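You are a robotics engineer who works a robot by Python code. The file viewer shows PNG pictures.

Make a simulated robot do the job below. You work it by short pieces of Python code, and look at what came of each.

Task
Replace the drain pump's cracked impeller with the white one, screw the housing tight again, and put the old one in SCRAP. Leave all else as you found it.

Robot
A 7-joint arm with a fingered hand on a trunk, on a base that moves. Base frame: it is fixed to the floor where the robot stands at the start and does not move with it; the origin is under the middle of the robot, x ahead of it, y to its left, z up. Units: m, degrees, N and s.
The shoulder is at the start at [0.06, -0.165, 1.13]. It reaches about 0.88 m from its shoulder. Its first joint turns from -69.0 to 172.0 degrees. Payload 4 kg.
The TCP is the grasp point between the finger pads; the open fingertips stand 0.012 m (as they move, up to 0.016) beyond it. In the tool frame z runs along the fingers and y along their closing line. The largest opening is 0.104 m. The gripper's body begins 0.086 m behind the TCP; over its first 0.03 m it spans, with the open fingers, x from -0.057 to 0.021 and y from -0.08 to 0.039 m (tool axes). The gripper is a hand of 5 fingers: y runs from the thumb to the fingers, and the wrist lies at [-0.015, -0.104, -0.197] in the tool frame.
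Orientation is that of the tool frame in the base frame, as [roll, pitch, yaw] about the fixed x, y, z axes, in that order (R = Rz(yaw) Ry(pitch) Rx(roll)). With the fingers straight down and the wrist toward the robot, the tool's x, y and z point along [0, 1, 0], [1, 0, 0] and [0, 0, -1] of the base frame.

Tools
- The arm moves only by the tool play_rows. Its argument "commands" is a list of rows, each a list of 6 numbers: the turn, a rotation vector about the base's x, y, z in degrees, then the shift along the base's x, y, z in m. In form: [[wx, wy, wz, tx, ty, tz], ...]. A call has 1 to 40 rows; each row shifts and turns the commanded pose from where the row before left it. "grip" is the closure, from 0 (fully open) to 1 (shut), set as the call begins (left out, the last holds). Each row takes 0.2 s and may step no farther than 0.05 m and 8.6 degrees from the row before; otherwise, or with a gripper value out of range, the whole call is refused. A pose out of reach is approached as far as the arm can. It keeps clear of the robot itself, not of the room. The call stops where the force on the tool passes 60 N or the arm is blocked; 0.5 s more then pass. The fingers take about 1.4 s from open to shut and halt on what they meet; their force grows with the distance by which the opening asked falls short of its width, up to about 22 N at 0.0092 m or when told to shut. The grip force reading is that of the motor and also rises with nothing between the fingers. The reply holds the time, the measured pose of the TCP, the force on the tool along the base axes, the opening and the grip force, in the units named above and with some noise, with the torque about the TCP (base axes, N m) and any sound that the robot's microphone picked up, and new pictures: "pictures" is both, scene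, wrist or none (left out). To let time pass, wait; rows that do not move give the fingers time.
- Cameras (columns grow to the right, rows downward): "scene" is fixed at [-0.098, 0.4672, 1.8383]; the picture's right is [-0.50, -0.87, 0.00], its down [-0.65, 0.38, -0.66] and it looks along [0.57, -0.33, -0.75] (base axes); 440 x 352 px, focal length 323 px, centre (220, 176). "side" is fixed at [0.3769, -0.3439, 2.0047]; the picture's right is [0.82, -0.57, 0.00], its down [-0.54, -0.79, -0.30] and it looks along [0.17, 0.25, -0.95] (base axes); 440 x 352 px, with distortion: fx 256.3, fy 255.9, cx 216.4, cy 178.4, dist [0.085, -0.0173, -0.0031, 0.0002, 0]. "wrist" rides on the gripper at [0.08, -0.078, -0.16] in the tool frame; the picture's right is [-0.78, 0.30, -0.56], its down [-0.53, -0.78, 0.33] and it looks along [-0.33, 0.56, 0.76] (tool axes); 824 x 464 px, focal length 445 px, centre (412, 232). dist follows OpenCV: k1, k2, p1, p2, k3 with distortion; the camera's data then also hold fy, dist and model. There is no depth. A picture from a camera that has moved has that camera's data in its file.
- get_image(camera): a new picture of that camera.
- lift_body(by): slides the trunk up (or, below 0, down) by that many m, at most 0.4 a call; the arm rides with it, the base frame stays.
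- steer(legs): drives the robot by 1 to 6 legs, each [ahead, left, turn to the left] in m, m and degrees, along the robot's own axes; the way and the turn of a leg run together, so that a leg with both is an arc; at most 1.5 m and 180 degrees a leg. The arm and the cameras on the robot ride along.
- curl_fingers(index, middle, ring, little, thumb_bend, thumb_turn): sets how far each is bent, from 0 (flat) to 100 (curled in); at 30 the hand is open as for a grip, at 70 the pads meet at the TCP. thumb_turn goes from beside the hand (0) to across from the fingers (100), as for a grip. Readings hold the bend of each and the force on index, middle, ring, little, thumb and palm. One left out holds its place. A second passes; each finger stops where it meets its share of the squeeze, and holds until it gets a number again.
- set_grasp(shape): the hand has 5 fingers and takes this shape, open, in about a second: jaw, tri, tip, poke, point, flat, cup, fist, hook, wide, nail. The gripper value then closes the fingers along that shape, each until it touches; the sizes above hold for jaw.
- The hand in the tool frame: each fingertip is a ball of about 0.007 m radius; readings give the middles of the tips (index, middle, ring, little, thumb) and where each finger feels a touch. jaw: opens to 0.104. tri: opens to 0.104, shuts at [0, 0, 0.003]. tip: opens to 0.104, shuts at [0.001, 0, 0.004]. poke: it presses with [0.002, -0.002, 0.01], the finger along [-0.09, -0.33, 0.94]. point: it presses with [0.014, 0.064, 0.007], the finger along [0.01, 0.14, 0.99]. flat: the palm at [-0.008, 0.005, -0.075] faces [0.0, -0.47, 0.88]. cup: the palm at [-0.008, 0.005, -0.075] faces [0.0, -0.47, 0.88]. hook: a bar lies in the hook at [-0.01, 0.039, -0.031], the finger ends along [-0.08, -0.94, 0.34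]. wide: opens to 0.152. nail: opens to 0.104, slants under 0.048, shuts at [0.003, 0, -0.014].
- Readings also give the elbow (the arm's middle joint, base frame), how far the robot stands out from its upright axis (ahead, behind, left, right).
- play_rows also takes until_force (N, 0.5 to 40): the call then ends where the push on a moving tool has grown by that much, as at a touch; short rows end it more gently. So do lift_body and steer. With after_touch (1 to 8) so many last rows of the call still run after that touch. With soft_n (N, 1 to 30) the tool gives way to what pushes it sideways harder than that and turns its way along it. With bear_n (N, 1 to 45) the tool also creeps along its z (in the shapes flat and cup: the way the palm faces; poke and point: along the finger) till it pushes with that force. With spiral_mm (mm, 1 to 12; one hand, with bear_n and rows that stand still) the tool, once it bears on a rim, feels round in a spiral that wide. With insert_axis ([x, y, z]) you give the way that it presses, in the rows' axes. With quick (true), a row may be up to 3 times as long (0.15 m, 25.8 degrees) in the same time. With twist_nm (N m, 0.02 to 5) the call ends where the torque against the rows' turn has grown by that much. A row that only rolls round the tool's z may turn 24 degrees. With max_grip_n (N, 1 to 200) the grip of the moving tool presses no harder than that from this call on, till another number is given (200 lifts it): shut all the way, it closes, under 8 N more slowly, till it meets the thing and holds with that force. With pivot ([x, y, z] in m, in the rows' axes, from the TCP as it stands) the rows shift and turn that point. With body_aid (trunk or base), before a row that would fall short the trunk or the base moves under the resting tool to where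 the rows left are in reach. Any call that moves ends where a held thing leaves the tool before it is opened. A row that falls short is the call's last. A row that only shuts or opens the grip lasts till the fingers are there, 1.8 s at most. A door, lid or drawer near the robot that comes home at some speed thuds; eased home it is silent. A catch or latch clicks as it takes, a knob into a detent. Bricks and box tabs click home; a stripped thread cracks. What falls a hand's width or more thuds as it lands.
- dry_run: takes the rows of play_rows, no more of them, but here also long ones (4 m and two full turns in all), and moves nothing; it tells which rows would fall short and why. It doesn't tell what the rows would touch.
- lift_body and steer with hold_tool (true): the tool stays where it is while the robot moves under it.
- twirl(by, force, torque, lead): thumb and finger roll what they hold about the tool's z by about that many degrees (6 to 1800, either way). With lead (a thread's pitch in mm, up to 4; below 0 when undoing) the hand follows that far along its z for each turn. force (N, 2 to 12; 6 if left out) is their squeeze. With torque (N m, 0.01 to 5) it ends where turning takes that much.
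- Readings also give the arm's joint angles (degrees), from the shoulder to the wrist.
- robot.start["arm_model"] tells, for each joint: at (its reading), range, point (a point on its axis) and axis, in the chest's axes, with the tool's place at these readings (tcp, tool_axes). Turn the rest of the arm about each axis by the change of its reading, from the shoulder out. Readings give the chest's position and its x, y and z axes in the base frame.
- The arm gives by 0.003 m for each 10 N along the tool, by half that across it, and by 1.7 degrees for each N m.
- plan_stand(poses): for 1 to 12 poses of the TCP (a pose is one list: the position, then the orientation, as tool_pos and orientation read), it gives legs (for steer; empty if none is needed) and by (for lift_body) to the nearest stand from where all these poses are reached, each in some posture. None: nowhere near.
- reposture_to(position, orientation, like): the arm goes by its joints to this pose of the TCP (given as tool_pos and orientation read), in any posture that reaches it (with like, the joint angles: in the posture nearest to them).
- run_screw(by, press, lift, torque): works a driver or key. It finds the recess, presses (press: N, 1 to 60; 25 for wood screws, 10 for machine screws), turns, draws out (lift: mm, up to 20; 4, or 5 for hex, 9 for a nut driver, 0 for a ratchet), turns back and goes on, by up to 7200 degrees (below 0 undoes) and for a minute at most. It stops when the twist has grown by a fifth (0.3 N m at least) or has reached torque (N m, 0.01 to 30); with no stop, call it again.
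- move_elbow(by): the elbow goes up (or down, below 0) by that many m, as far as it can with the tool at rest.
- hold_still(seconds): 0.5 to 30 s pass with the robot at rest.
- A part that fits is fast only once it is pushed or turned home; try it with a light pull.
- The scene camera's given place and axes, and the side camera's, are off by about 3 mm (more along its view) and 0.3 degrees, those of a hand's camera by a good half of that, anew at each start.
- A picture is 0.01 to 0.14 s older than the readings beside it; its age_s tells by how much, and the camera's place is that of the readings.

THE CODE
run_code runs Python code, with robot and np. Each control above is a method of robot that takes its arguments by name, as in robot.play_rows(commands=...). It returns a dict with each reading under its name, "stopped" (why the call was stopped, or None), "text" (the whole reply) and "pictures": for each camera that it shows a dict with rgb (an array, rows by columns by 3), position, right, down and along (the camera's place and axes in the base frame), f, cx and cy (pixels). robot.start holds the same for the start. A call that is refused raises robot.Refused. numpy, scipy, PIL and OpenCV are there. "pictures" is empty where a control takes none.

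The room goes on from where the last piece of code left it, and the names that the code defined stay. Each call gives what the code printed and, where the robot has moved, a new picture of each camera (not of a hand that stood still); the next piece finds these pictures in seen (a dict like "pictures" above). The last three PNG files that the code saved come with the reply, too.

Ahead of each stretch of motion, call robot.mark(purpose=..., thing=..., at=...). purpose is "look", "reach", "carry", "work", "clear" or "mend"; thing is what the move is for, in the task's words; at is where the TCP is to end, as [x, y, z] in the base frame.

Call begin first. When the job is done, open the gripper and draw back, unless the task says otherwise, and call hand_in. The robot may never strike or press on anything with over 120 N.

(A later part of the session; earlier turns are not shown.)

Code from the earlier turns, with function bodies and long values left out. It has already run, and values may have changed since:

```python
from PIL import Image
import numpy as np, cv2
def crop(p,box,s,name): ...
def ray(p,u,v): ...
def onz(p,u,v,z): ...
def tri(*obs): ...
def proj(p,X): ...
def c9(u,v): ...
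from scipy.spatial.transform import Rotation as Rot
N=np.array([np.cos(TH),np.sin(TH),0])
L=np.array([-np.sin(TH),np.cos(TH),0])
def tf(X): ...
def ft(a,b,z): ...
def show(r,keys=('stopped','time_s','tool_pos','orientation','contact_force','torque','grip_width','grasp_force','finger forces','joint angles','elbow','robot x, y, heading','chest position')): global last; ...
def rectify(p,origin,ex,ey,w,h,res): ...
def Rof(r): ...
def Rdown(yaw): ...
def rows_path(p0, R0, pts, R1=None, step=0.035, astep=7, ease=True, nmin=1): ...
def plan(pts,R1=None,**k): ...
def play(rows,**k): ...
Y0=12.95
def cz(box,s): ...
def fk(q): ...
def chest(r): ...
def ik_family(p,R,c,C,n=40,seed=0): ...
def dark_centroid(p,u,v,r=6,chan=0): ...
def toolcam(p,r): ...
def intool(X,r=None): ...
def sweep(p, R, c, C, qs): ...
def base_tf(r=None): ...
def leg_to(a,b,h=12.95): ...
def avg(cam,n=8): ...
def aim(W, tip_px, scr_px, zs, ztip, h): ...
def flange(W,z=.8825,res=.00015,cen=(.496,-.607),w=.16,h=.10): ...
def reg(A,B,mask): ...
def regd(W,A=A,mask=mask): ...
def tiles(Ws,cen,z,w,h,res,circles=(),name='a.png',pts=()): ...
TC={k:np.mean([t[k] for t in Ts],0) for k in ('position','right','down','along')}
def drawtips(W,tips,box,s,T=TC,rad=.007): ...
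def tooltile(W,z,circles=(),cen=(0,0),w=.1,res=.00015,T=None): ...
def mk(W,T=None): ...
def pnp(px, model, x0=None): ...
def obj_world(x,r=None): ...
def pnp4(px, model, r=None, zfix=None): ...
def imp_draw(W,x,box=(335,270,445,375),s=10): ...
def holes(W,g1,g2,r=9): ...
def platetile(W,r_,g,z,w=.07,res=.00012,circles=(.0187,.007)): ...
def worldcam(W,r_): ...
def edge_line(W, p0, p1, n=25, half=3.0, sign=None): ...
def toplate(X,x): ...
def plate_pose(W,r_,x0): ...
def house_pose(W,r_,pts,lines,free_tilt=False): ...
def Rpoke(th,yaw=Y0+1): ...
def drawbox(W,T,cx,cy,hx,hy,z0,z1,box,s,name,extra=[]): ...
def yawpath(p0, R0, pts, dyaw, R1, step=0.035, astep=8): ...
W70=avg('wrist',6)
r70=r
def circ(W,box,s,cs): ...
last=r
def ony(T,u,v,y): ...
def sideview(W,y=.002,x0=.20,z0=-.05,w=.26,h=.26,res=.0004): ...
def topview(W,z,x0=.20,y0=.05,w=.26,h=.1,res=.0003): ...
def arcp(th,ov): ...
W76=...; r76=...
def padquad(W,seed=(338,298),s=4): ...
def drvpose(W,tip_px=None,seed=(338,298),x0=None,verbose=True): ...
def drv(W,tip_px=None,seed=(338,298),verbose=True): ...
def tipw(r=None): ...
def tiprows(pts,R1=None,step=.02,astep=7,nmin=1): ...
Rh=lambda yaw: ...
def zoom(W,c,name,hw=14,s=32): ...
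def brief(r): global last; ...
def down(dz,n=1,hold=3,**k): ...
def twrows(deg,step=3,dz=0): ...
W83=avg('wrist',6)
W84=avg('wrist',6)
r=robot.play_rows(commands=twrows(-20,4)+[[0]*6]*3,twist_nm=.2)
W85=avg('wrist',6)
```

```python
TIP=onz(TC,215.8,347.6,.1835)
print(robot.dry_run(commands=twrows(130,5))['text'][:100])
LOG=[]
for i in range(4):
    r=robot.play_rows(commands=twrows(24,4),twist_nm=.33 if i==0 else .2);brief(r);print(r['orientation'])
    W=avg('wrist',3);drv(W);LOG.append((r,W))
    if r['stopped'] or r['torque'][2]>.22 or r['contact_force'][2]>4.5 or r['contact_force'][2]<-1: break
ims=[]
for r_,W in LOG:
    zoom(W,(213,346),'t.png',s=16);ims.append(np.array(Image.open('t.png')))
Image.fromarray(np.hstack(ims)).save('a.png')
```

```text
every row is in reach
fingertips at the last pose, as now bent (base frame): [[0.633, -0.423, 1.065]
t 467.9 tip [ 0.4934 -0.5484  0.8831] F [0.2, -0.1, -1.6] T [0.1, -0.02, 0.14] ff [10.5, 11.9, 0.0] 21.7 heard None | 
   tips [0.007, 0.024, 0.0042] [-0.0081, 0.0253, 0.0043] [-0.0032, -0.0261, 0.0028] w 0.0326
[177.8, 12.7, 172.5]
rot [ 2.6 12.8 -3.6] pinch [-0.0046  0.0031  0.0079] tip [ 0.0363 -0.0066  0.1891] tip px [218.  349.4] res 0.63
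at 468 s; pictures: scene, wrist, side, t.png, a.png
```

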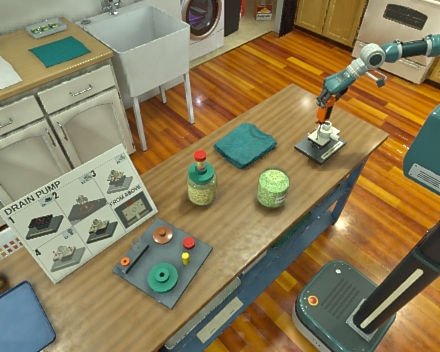

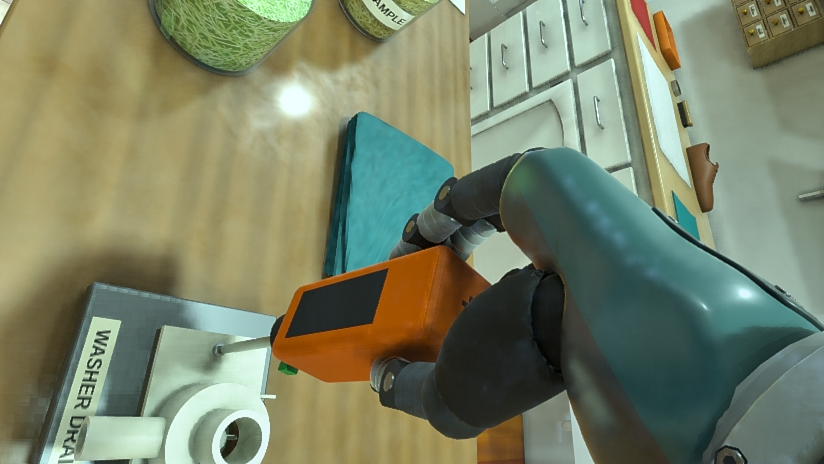

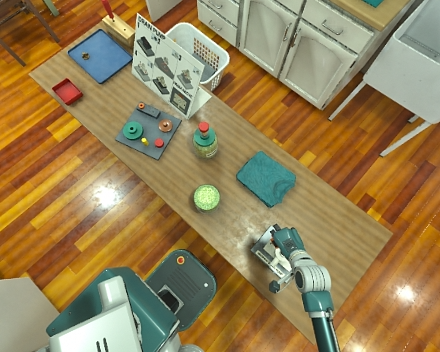

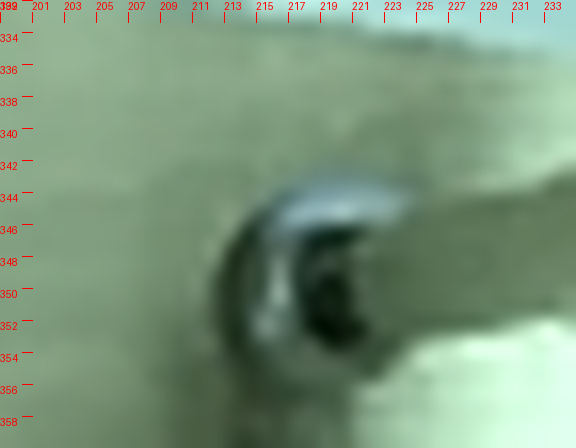

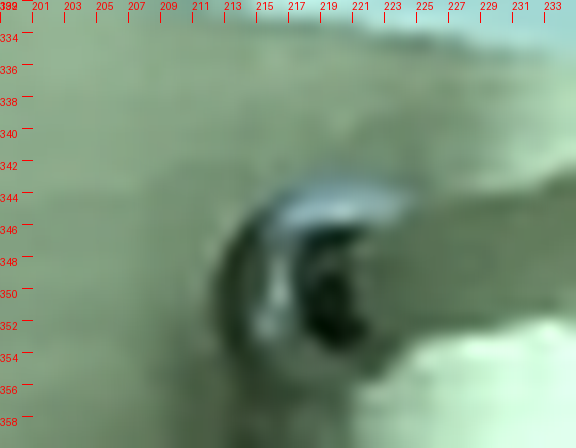

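```python
def sense(n=4):
    T=[];F=[]
    for i in range(n):
        r=robot.play_rows(commands=[[0]*6]);T.append(r['torque']);F.append(r['contact_force'])
    global last;last=r
    print('t',r['time_s'],'Tz',[t[2] for t in T],'T',np.mean(T,0).round(3),'F',np.mean(F,0).round(2),'thumb',r['fingertips'][4],'heard',r.get('heard'))
    return np.mean(T,0),np.mean(F,0)
print(robot.get_image(camera='wrist').keys())
sense(5);W=avg('wrist',3);drv(W)
```

```text
dict_keys(['stopped', 'text', 'taken', 'pictures'])
t 469.8 Tz [0.16, 0.17, 0.19, 0.21, 0.22] T [ 0.016 -0.02   0.19 ] F [ 0.    0.06 -1.06] thumb [-0.0014, -0.0259, 0.0026] heard None
rot [ 2.5 12.6 -1.3] pinch [-0.0035  0.0028  0.0079] tip [ 0.037  -0.0059  0.1892] tip px [217.7 348.1] res 0.53
at 470 s; pictures: scene, wrist, side
```

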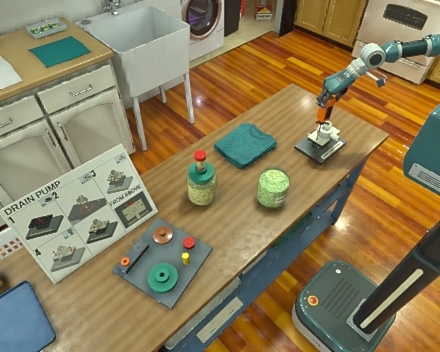

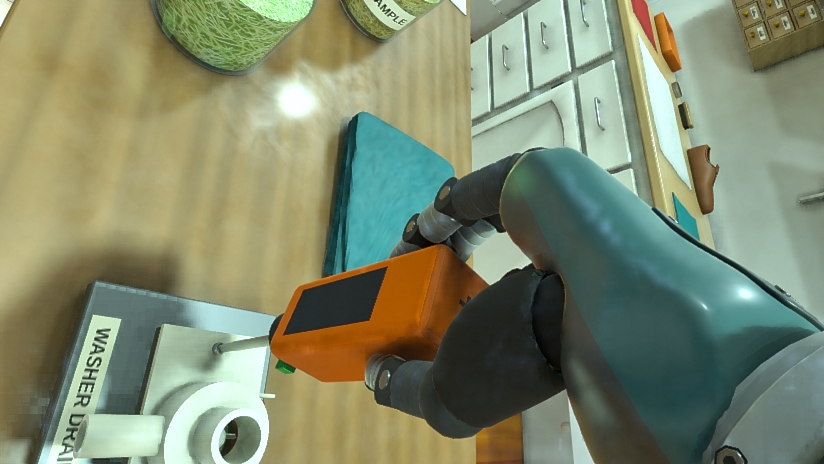

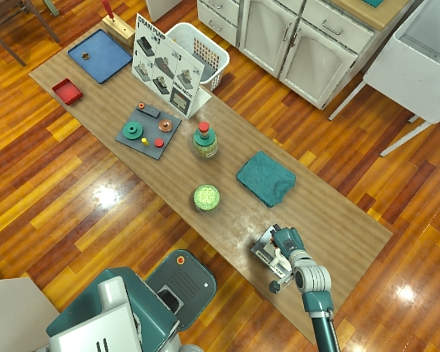

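```python
TIP=onz(TC,218.5,348.5,.1835)
def twstep(deg,dz=0,step=3,**k):
    r=robot.play_rows(commands=twrows(deg,step,dz),**k);global last;last=r
    r2=robot.play_rows(commands=[[0]*6]);last=r2
    W=avg('wrist',2);R,tip,x=drvpose(W,verbose=False)
    F=(r['contact_force'][2]+r2['contact_force'][2])/2;T=(r['torque'][2]+r2['torque'][2])/2
    print('t',r2['time_s'],'yaw',r2['orientation'][2],'Tz',r['torque'][2],r2['torque'][2],'Fz',round(F,1),'twist',round(np.degrees(x[2]),1),'pinch',x[3:].round(4),'tipz',round(tipw()[2],4),'ff',r2['finger forces'][:2],'thumb',r2['fingertips'][4][0],r.get('heard'),r2.get('heard'),(r['stopped'] or '')[:40])
    return T,F,np.degrees(x[2])
F=-1.06
for i in range(4):
    dz=float(np.clip((1.5-F)/2800,-.0006,.0009))
    T,F,tw=twstep(6,dz)
    if T>.45 or tw<-9: break
```

```text
t 470.9 yaw 167.1 Tz 0.18 0.14 Fz 1.2 twist -0.4 pinch [-0.0031  0.0029  0.0085] tipz 0.8838 ff [11.4, 9.7] thumb 0.0008 None None 
t 471.9 yaw 161.0 Tz 0.2 0.19 Fz 2.5 twist -1.5 pinch [-0.0033  0.0028  0.0083] tipz 0.8836 ff [10.9, 10.9] thumb -0.001 None None 
t 473.6 yaw 155.0 Tz 0.21 0.16 Fz 2.2 twist -1.3 pinch [-0.0024  0.0031  0.0084] tipz 0.8841 ff [11.0, 10.8] thumb 0.0022 None None 
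t 474.7 yaw 149.1 Tz 0.23 0.17 Fz 2.0 twist -3.7 pinch [-0.0034  0.0032  0.0084] tipz 0.883 ff [10.4, 11.8] thumb -0.0008 None None
at 475 s; pictures: scene, wrist, side
```

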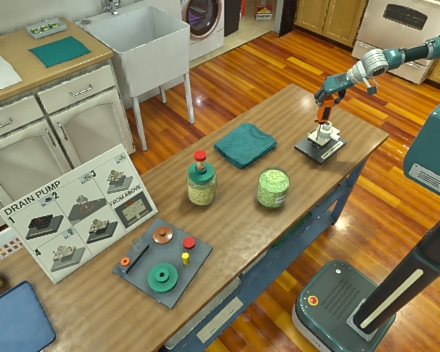

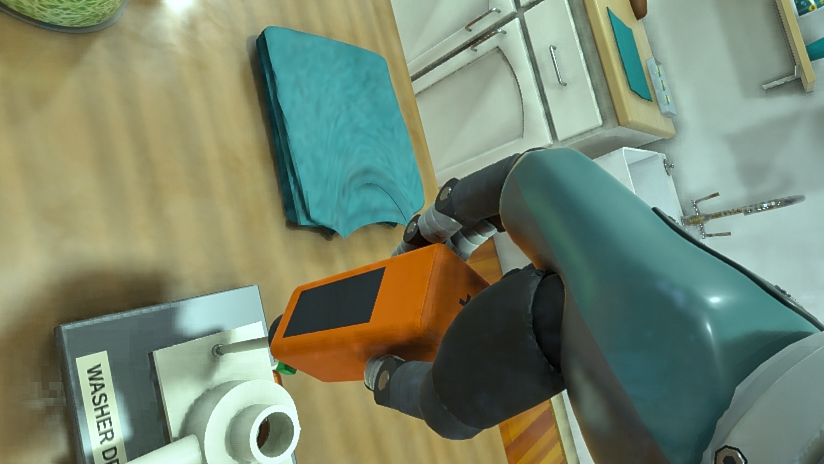

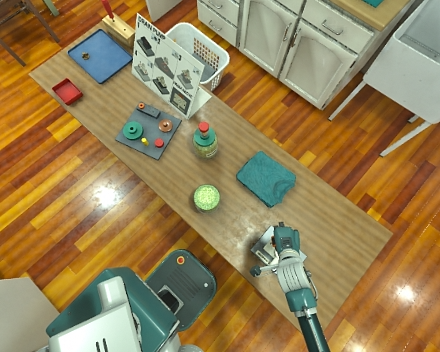

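```python
print(robot.dry_run(commands=twrows(105,5))['text'][:100])
for i in range(3):
    dz=float(np.clip((1.5-F)/2800,-.0006,.0009))
    T,F,tw=twstep(34,dz,step=4.3,twist_nm=max(.1,.42-T))
    if T>.35 or tw<-9: break
W86=avg('wrist',6);r86=last;zoom(W86,(213,346),'a.png')
```

```text
every row is in reach
fingertips at the last pose, as now bent (base frame): [[0.632, -0.432, 1.064]
t 477.3 yaw 115.0 Tz 0.15 0.1 Fz 1.1 twist -1.7 pinch [-0.0026  0.0031  0.0097] tipz 0.8828 ff [10.6, 10.2] thumb 0.0023 None None 
t 480.2 yaw 81.1 Tz 0.3 0.27 Fz -0.5 twist -7.1 pinch [-0.0037  0.003   0.0092] tipz 0.8843 ff [8.8, 12.7] thumb -0.0012 None None 
t 482.9 yaw 46.9 Tz 0.22 0.18 Fz 3.0 twist -6.9 pinch [-0.0029  0.0031  0.0078] tipz 0.8831 ff [10.3, 12.0] thumb -0.0007 None None
at 483 s; pictures: scene, wrist, side, a.png
```

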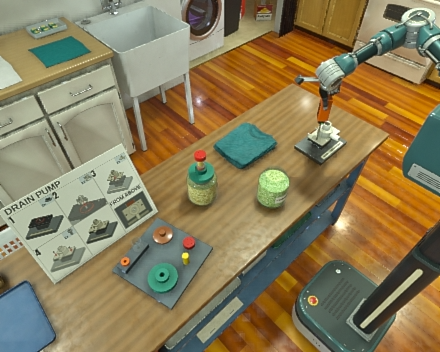

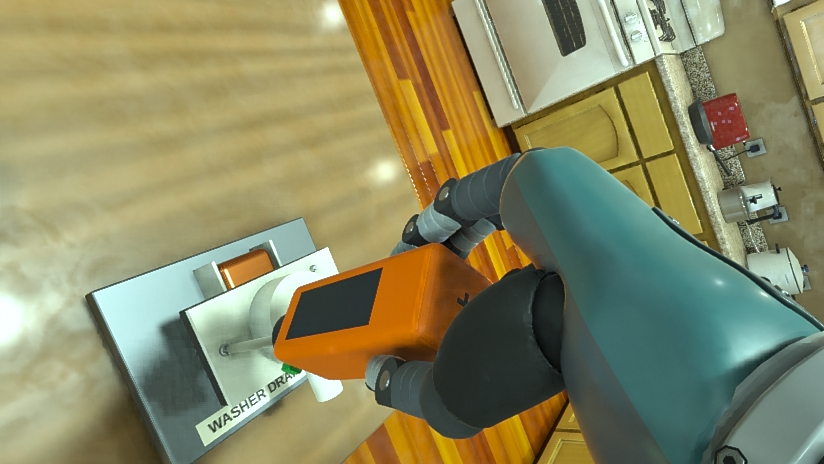

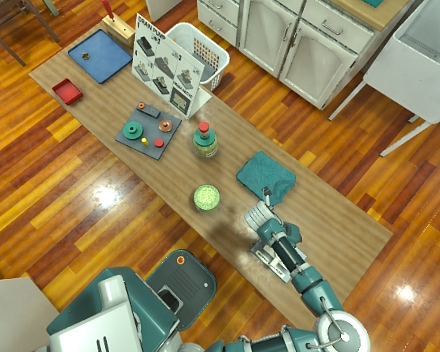

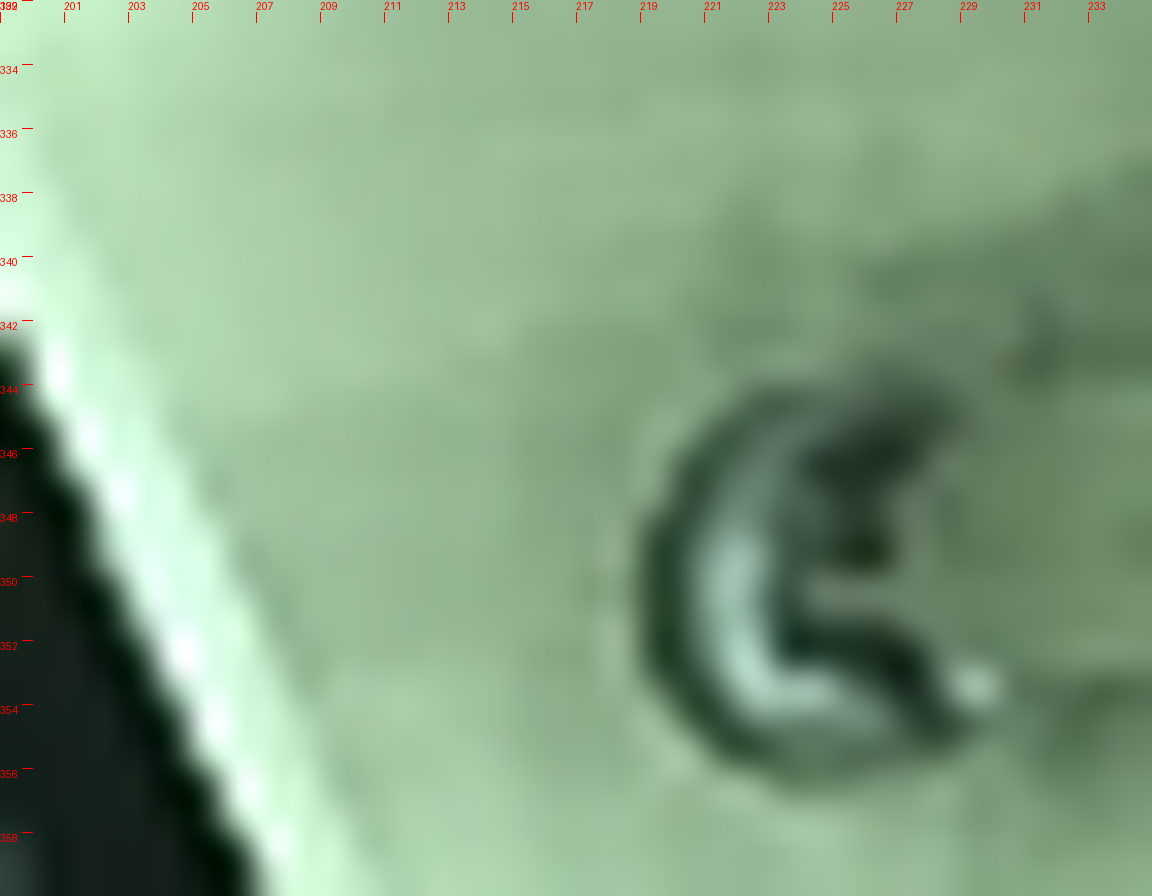

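```python
TIP=onz(TC,225,350.3,.1835)
robot.mark(purpose='carry',thing='electric driver to the right housing screw',at=list(map(float,ft(.496,-.6624,1.09))))
r=robot.play_rows(commands=[[0,0,0,0,0,-d] for d in (-.004,-.008,-.015,-.02,-.015,-.008)]);brief(r)
W87=avg('wrist',12);r87=r;drv(W87)
def head(W,r_,S,z=.8858,w=.016,res=.00004):
    T=worldcam(W,r_) if r_ is not None else W
    f=rectify(T,ft(S[0]+w/2,S[1]+w/2,z),-L,-N,w,w,res).astype(float)
    return (np.clip((f-f.min())/(np.percentile(f,99)-f.min()),0,1)*255).astype(np.uint8)
Image.fromarray(np.hstack([head(W70,r70,(.493,-.551)),head(W76,r76,(.493,-.551)),head(W87,r87,(.496,-.551))])).save('a.png')
```

```text
t 484.6 tip [ 0.4932 -0.5508  0.9515] F [0.4, -0.1, -3.3] T [0.02, 0.02, -0.03] ff [10.4, 11.7, 0.0] 22.0 heard None | 
   tips [0.0087, 0.024, 0.0035] [-0.0084, 0.024, 0.0036] [0.0034, -0.0272, 0.003] w 0.032
rot [ 1.2 12.2  1.3] pinch [-0.0009  0.0029  0.0091] tip [ 0.0383 -0.0005  0.1909] tip px [219.5 340.7] res 0.56
at 485 s; pictures: scene, wrist, side, a.png
```

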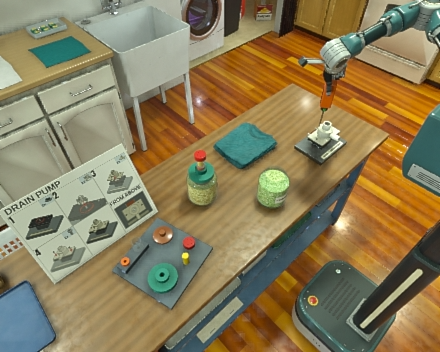

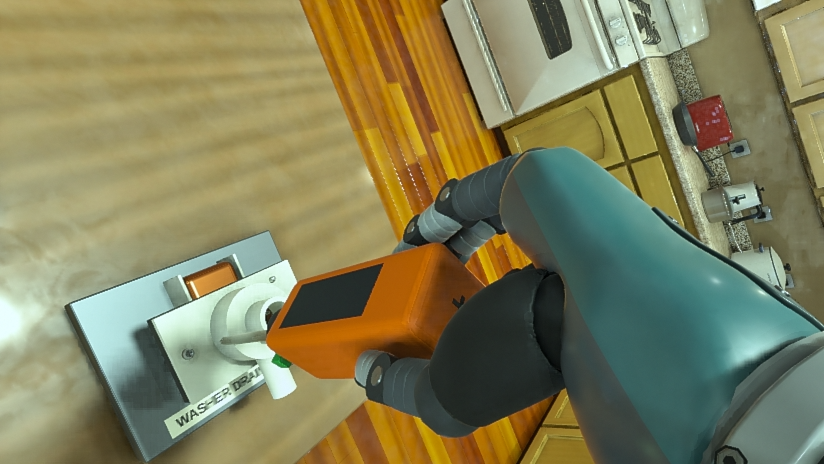

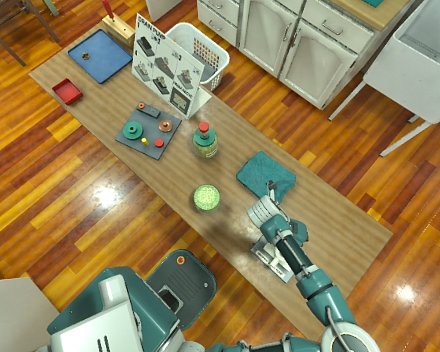

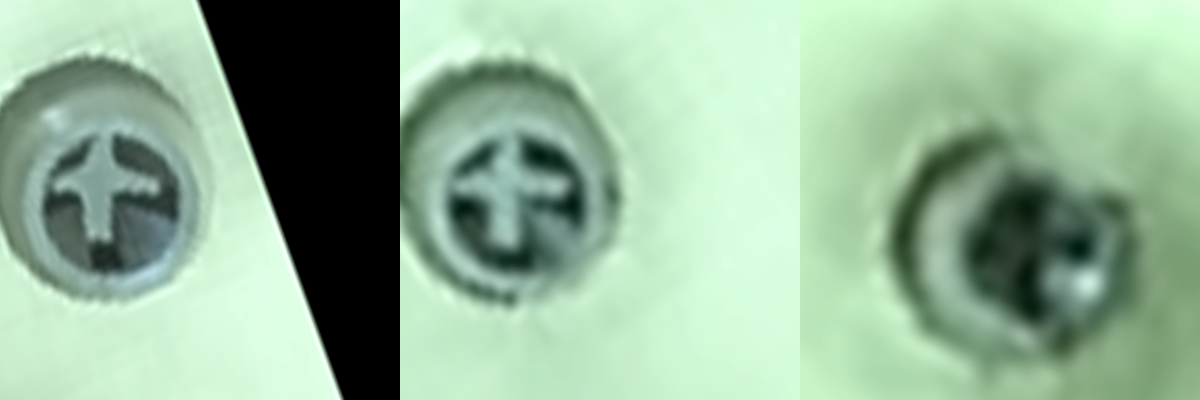

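```python
RIN,TIP=drv(W87,(219.8,340.7));TIP=onz(TC,219.8,340.7,.1835);print(TIP)
def tipyaw(pts,dyaw,R1,step=.02):
    rows=np.array(yawpath(tipw(),Rof(last),pts,dyaw,R1,step=step));R=Rof(last);out=[]
    for w in rows:
        Rn=Rot.from_rotvec(w[:3],degrees=True)*R
        out.append(list(map(float,np.r_[w[:3],w[3:]-(Rn.apply(TIP)-R.apply(TIP))])));R=Rn
    return out
cur=(Rof(last)*RIN).as_euler('xyz',degrees=True);print(cur)
dy=(Y0+90+120)-cur[2];print(dy)
g=ft(.495,-.6624,.8915+.011)
rows=tipyaw([ft(.496,-.58,.965),ft(.496,-.668,.965),g+[0,0,.025],g],dy,Rh(120))
d=robot.dry_run(commands=rows)['text'];print(len(rows),d[:200])
R=Rof(last);p=np.array(last['tool_pos']);mn=1
for w in rows:
    R=Rot.from_rotvec(w[:3],degrees=True)*R;p=p+w[3:];t=tf(p+R.apply(TIP));rr=np.hypot(t[0]-.496,t[1]+.607)
    if rr<.024: mn=min(mn,t[2]-.94)
    elif rr<.042: mn=min(mn,t[2]-.914)
print('clear',mn)
if d.startswith('every') and mn>.012:
    r=play(rows);print(tf(tipw()))
    W88=avg('wrist',12);r88=r;drv(W88);zoom(W88,(213,344),'a.png')
```

```text
rot [ 1.1 12.1  1.3] pinch [-0.0009  0.0028  0.0089] tip [ 0.0382 -0.0004  0.1907] tip px [219.8 340.7] res 0.54
[ 0.039  -0.002   0.1835]
[178.7251   0.8602  45.6078]
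177.34223180674266
25 every row is in reach
fingertips at the last pose, as now bent (base frame): [[0.609, -0.524, 1.085], [0.622, -0.512, 1.089], [0.644, -0.533, 1.16], [0.651, -0.525, 1.168], [0.649, -0.556, 1.087]]
clear 0.02325771456514103
stopped None
time_s 490.1
tool_pos [0.6318, -0.5358, 1.092]
orientation [178.5, 12.0, -135.8]
contact_force [-0.2, 0.1, -3.8]
torque [0.0, 0.02, 0.05]
grip_width 0.0314
grasp_force 22.0
finger forces [9.1, 11.3, 0.1, 0.0, 20.4, 0.1]
joint angles [105.7, 65.5, -118.7, 83.4, 138.7, -80.1, -118.2]
elbow [0.401, -0.762, 1.3607]
robot x, y, heading [0.082, -0.3584, 13.6]
chest position [0.0907, -0.3624, 1.3261]
* touch [[0.0091, 0.0193, 0.0041], [-0.0089, 0.0219, 0.0044], None, None, [-0.0002, -0.0222, 0.0031]]
* joints allow a turn about the tool's z of [90.0, -80.0]
table frame [ 0.4957 -0.6638  1.092 ]
[ 0.4942 -0.6614  0.9044]
rot [ 2.2 11.8 -3.6] pinch [-0.0023  0.0027  0.0091] tip [ 0.0356 -0.0055  0.191 ] tip px [219.2 348.8] res 0.52
at 490 s; pictures: scene, wrist, side, a.png
```

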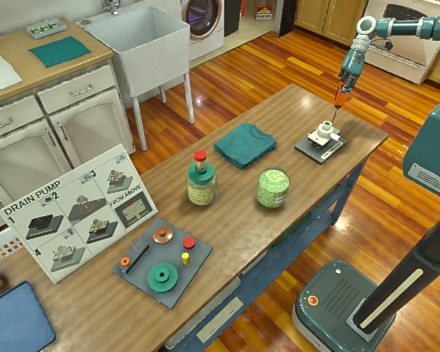

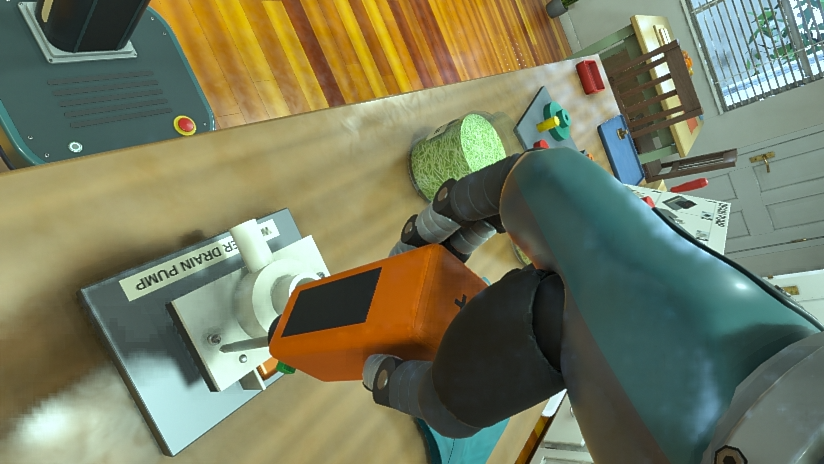

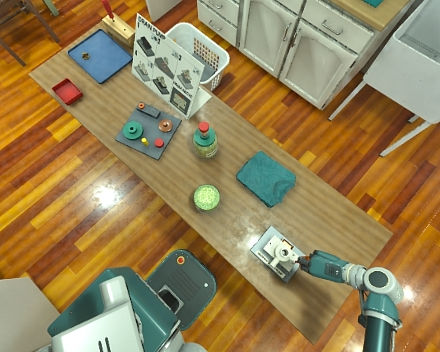

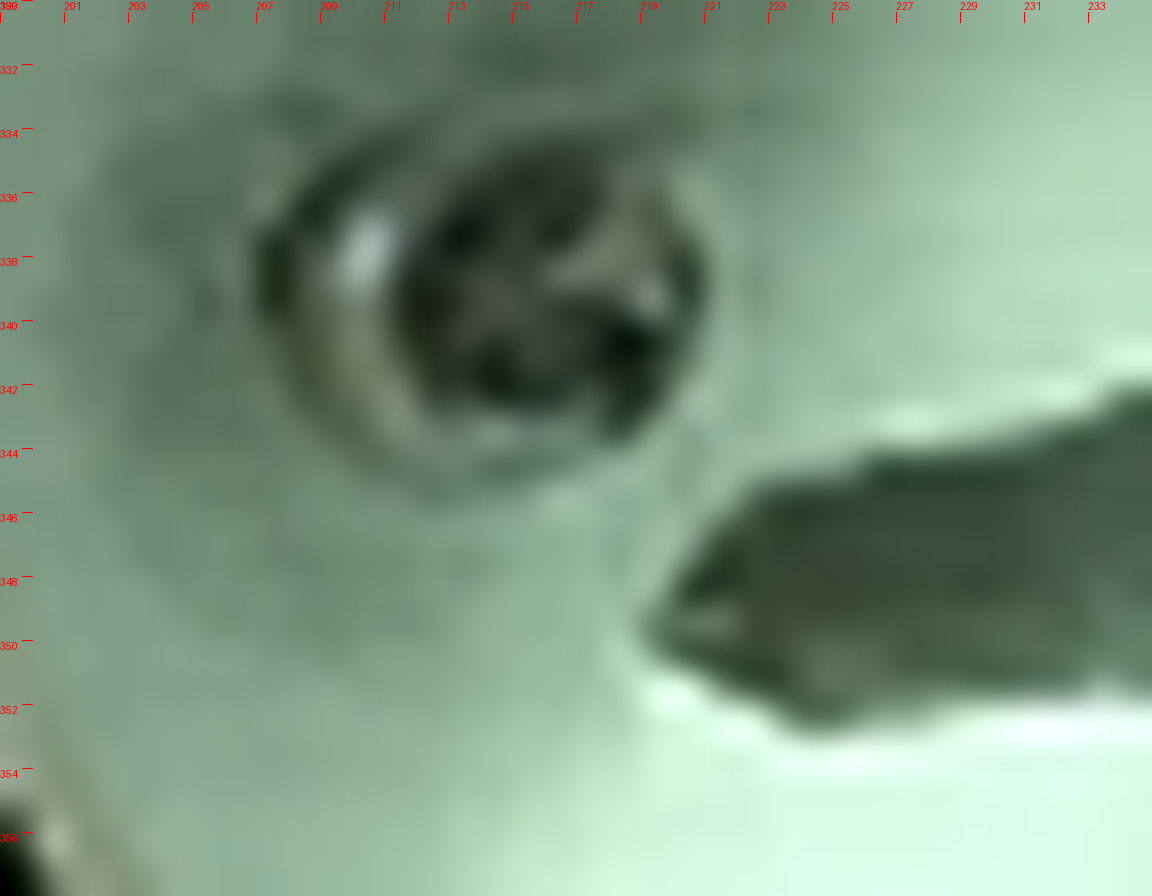

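```python
for i in range(3):
    r=robot.play_rows(commands=[[0]*6]*2);last=r
    W=avg('wrist',3);print(r['time_s'],r['fingertips'][0],r['fingertips'][1],r['fingertips'][4],r['finger forces']);drv(W)
W88=avg('wrist',10);r88=last;zoom(W88,(213,344),'a.png')
```

```text
490.5 [0.0087, 0.024, 0.0035] [-0.0091, 0.0244, 0.0042] [-0.0009, -0.0266, 0.0035] [9.2, 11.2, 0.0, 0.0, 20.4, 0.1]
rot [ 2.2 11.9 -3.7] pinch [-0.0023  0.0028  0.0093] tip [ 0.0358 -0.0054  0.1911] tip px [219.  348.6] res 0.55
491.0 [0.0087, 0.024, 0.0035] [-0.0091, 0.0244, 0.0042] [-0.0009, -0.0266, 0.0035] [9.2, 11.3, 0.0, 0.0, 20.4, 0.0]
rot [ 2.2 11.9 -3.7] pinch [-0.0023  0.0028  0.0093] tip [ 0.0358 -0.0054  0.1911] tip px [219.  348.6] res 0.55
491.5 [0.0087, 0.024, 0.0035] [-0.0091, 0.0244, 0.0042] [-0.0009, -0.0266, 0.0035] [9.1, 11.3, 0.0, 0.2, 20.4, 0.0]
rot [ 2.2 11.9 -3.7] pinch [-0.0024  0.003   0.0096] tip [ 0.0357 -0.0053  0.1915] tip px [219.  348.6] res 0.59
at 492 s; pictures: scene, wrist, side, a.png
```

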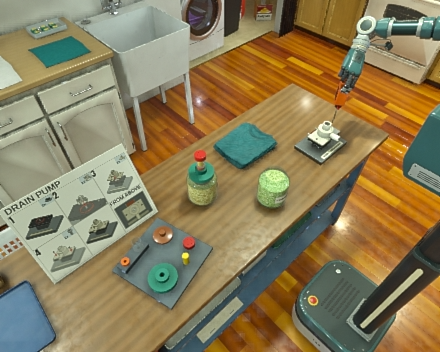

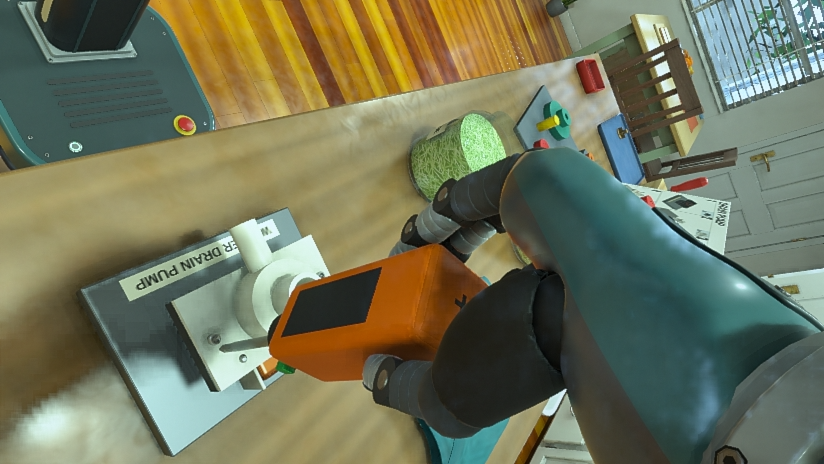

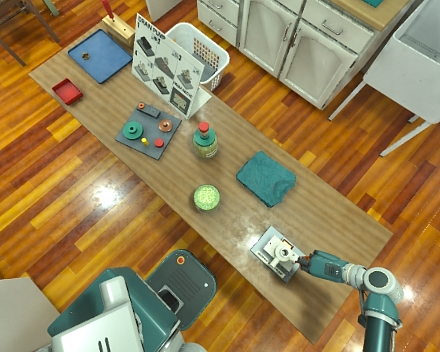

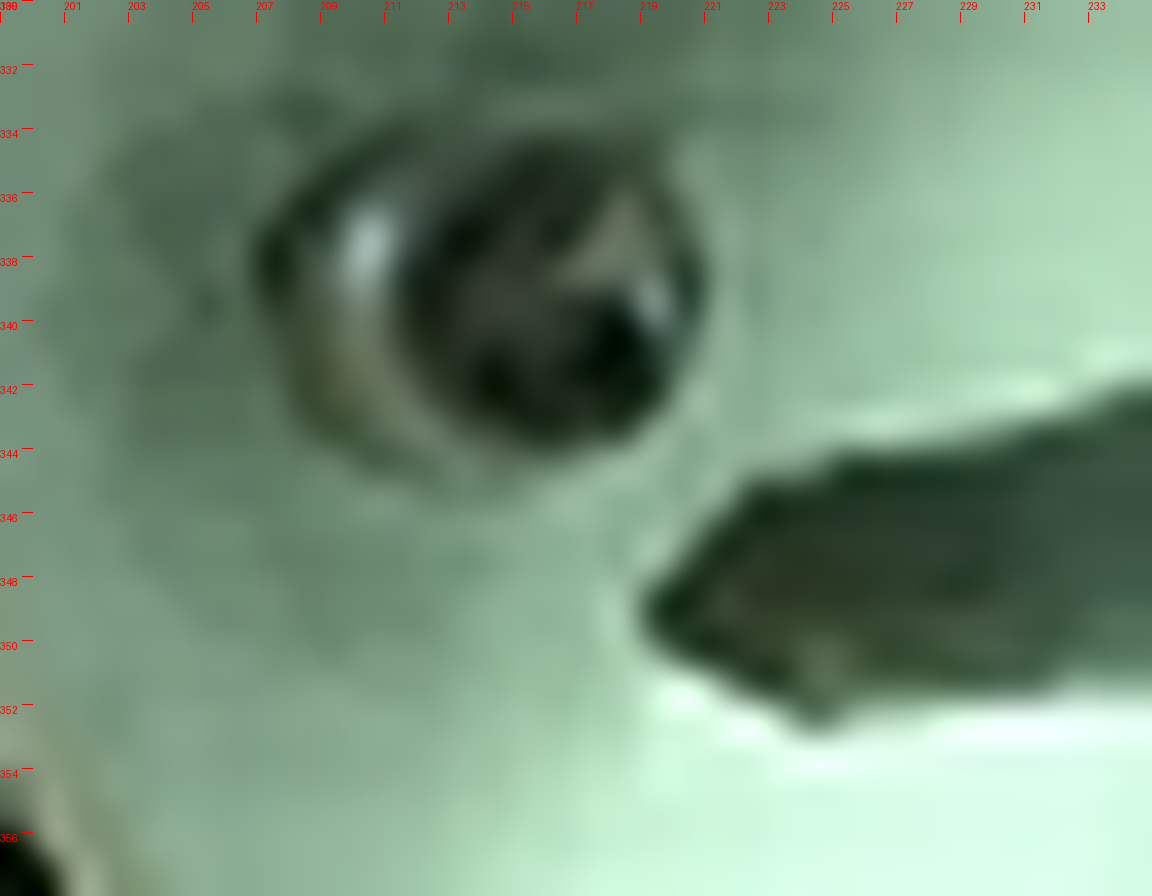

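```python
RIN,_=drv(W88,(219.6,348.8));TIP=onz(TC,220.0,348.8,.1835)
Wc=worldcam(W88,last);sw=onz(Wc,215.7,339.0,.8915);print(tf(sw),tf(tipw()))
yaw=(Rof(last)*RIN).as_euler('xyz',degrees=True);print(yaw)
g=sw+[0,0,.004]
robot.mark(purpose='work',thing='right housing screw: drive it in tight',at=list(map(float,g+[0,0,.177])))
rows=tiprows([g],Rh(yaw[2]-90-Y0),step=.004)
r=robot.play_rows(commands=rows);brief(r)
W89=avg('wrist',10);r89=r;drv(W89);zoom(W89,(215,346),'a.png')
```

```text
rot [ 2.1 11.7 -3.8] pinch [-0.0021  0.0026  0.0087] tip [ 0.0354 -0.0054  0.1907] tip px [219.6 348.8] res 0.49
[ 0.4938 -0.6585  0.8915] [ 0.4994 -0.6642  0.905 ]
[-178.8666    0.279  -131.8986]
t 493.0 tip [ 0.4954 -0.658   0.8951] F [0.4, -0.3, -3.4] T [0.01, 0.02, 0.01] ff [9.0, 11.3, 0.0] 20.4 heard None | 
   tips [0.0087, 0.024, 0.0035] [-0.0091, 0.0244, 0.0042] [-0.0009, -0.0266, 0.0035] w 0.0314
rot [ 2.2 11.8 -3.7] pinch [-0.0023  0.0028  0.0092] tip [ 0.0354 -0.0055  0.1912] tip px [219.4 349. ] res 0.54
at 493 s; pictures: scene, wrist, side, a.png
```

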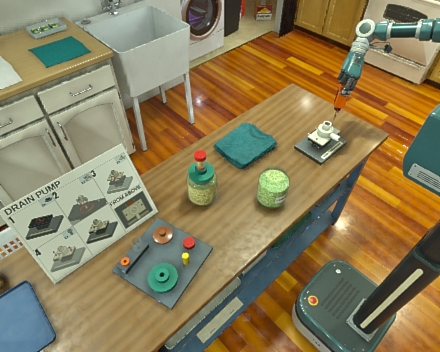

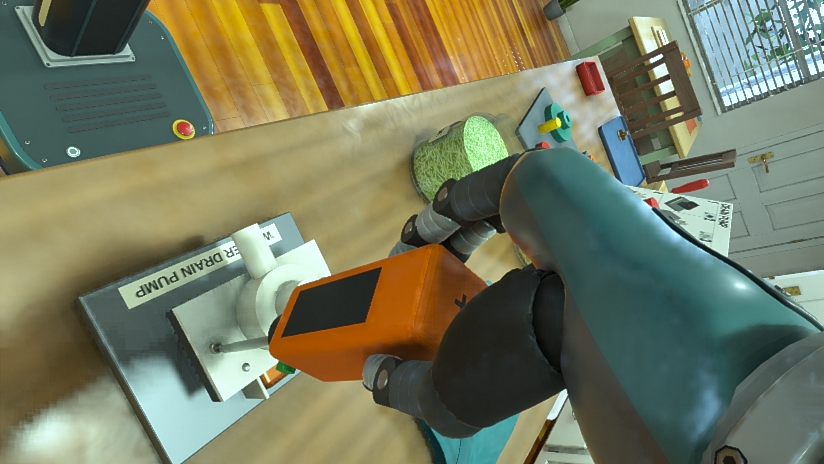

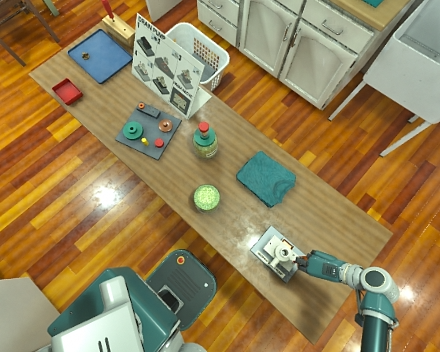

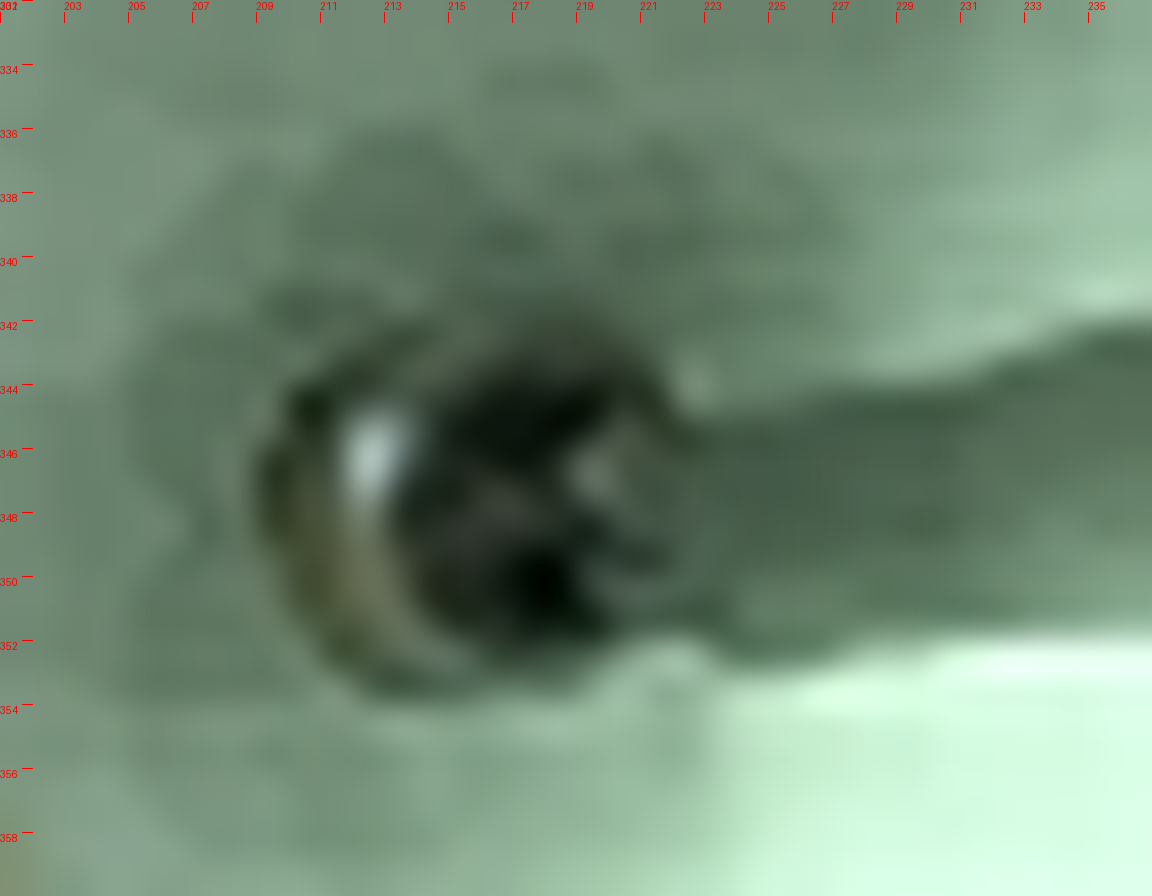

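```python
TIP=onz(TC,220.0,349.0,.1835)
Wc=worldcam(W89,last);sw=onz(Wc,217.6,347.5,.8915)
dxy=sw-tipw();print(np.round([dxy@N,dxy@L,dxy[2]],4));dxy[2]=0
rows=[list(map(float,np.r_[0,0,0,dxy+[0,0,-.001]]))]+[[0,0,0,0,0,-.001]]*9
r=robot.play_rows(commands=rows,until_force=4.5);brief(r)
W90=avg('wrist',8);r90=r;drv(W90);zoom(W90,(215,346),'a.png')
```

```text
[-0.0012  0.0004 -0.0036]
t 495.1 tip [ 0.4922 -0.6599  0.8903] F [0.5, -0.1, -2.4] T [-0.09, -0.04, -0.03] ff [9.8, 11.3, 0.0] 21.5 heard None | stopped in row 8: the force on the tool changed by as much as was asked; the commanded pos
   tips [0.0088, 0.024, 0.0037] [-0.0091, 0.0244, 0.0042] [0.0008, -0.0277, 0.0024] w 0.0319
rot [ 2.6 11.7 -3. ] pinch [-0.0023  0.0027  0.0089] tip [ 0.0353 -0.0065  0.1909] tip px [218.9 350.3] res 0.51
at 495 s; pictures: scene, wrist, side, a.png
```

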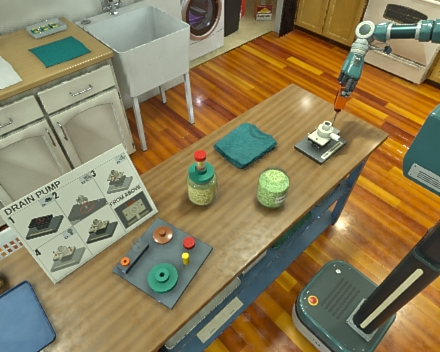

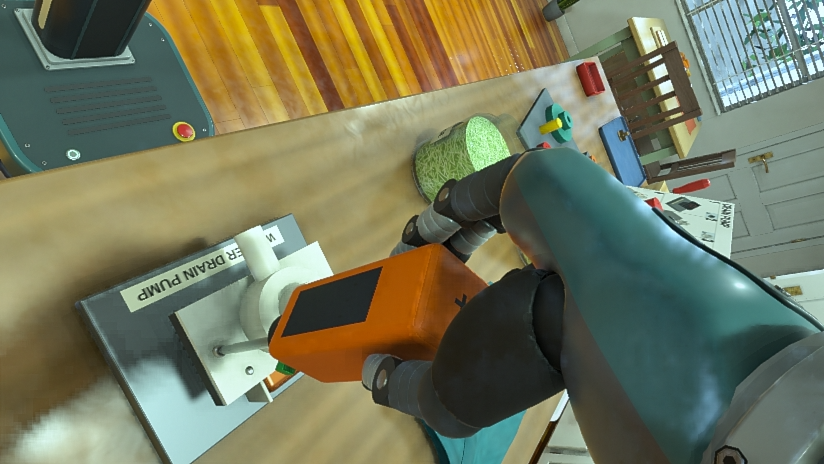

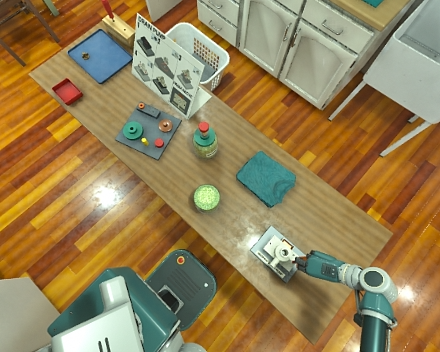

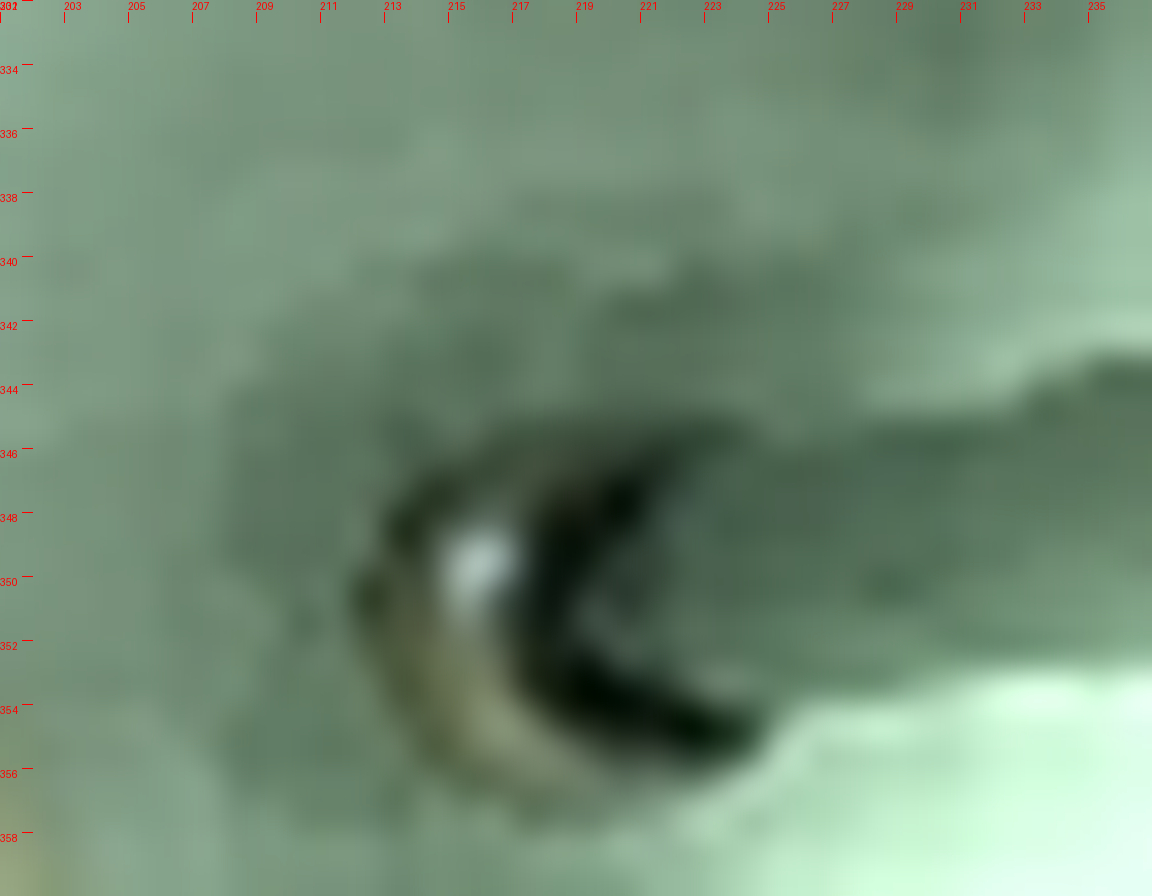

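```python
CMD=0;TR=[]
def pstep(dz,hold=2):
    global CMD,last
    r=robot.play_rows(commands=[[0,0,0,0,0,-dz]]);CMD+=dz;rs=[r]
    for k in range(hold): rs.append(robot.play_rows(commands=[[0]*6]))
    last=rs[-1];F=np.mean([q['contact_force'][2] for q in rs[1:]]) if hold else r['contact_force'][2]
    W=avg('wrist',2);R,tip,x=drvpose(W,verbose=False);TR.append((CMD,rs,W))
    print('t',[q['time_s'] for q in rs],'cmd',round(CMD*1e3,1),'Fz',[q['contact_force'][2] for q in rs],'Tz',[q['torque'][2] for q in rs],'tipz',[round(tipw(q)[2],4) for q in rs],'tw',round(np.degrees(x[2]),1),'pz',round(x[5],4),[q.get('heard') for q in rs if q.get('heard')])
    return F,np.degrees(x[2]),np.mean([q['torque'][2] for q in rs])
for dz in (.0018,.0008,.0008,.0008,.0008,.0008):
    F,tw,T=pstep(dz)
    if T>.15 or tw<-9 or F>11: break
ims=[]
for c,rs,W in TR:
    zoom(W,(217,349),'t.png',hw=10,s=14);ims.append(np.array(Image.open('t.png')))
while len(ims)%3: ims.append(ims[-1]*0)
Image.fromarray(np.vstack([np.hstack(ims[i:i+3]) for i in range(0,len(ims),3)])).save('a.png')
```

```text
t [495.4, 495.7, 496.0] cmd 1.8 Fz [0.9, 1.5, 1.5] Tz [-0.02, 0.0, 0.0] tipz [np.float64(0.8901), np.float64(0.89), np.float64(0.89)] tw -3.1 pz 0.0086 []
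t [496.4, 496.7, 497.1] cmd 2.6 Fz [2.6, 3.4, 3.4] Tz [0.0, 0.01, 0.01] tipz [np.float64(0.8899), np.float64(0.8891), np.float64(0.889)] tw -3.4 pz 0.0084 []
t [497.8, 498.3, 498.7] cmd 3.4 Fz [3.8, 3.4, 2.5] Tz [0.01, 0.0, -0.01] tipz [np.float64(0.8888), np.float64(0.8887), np.float64(0.8886)] tw -3.4 pz 0.0082 []
t [499.5, 499.8, 500.2] cmd 4.2 Fz [4.4, 6.0, 4.7] Tz [0.01, 0.03, 0.02] tipz [np.float64(0.8892), np.float64(0.8891), np.float64(0.8889)] tw -3.6 pz 0.0079 []
t [501.0, 501.4, 501.8] cmd 5.0 Fz [5.0, 4.8, 4.3] Tz [0.02, 0.02, -0.01] tipz [np.float64(0.8886), np.float64(0.8884), np.float64(0.8883)] tw -3.7 pz 0.0082 []
t [502.6, 503.0, 503.4] cmd 5.8 Fz [5.2, 5.5, 5.0] Tz [-0.02, 0.03, 0.04] tipz [np.float64(0.8891), np.float64(0.8889), np.float64(0.8888)] tw -3.6 pz 0.008 []
at 504 s; pictures: scene, wrist, side, t.png, a.png
```

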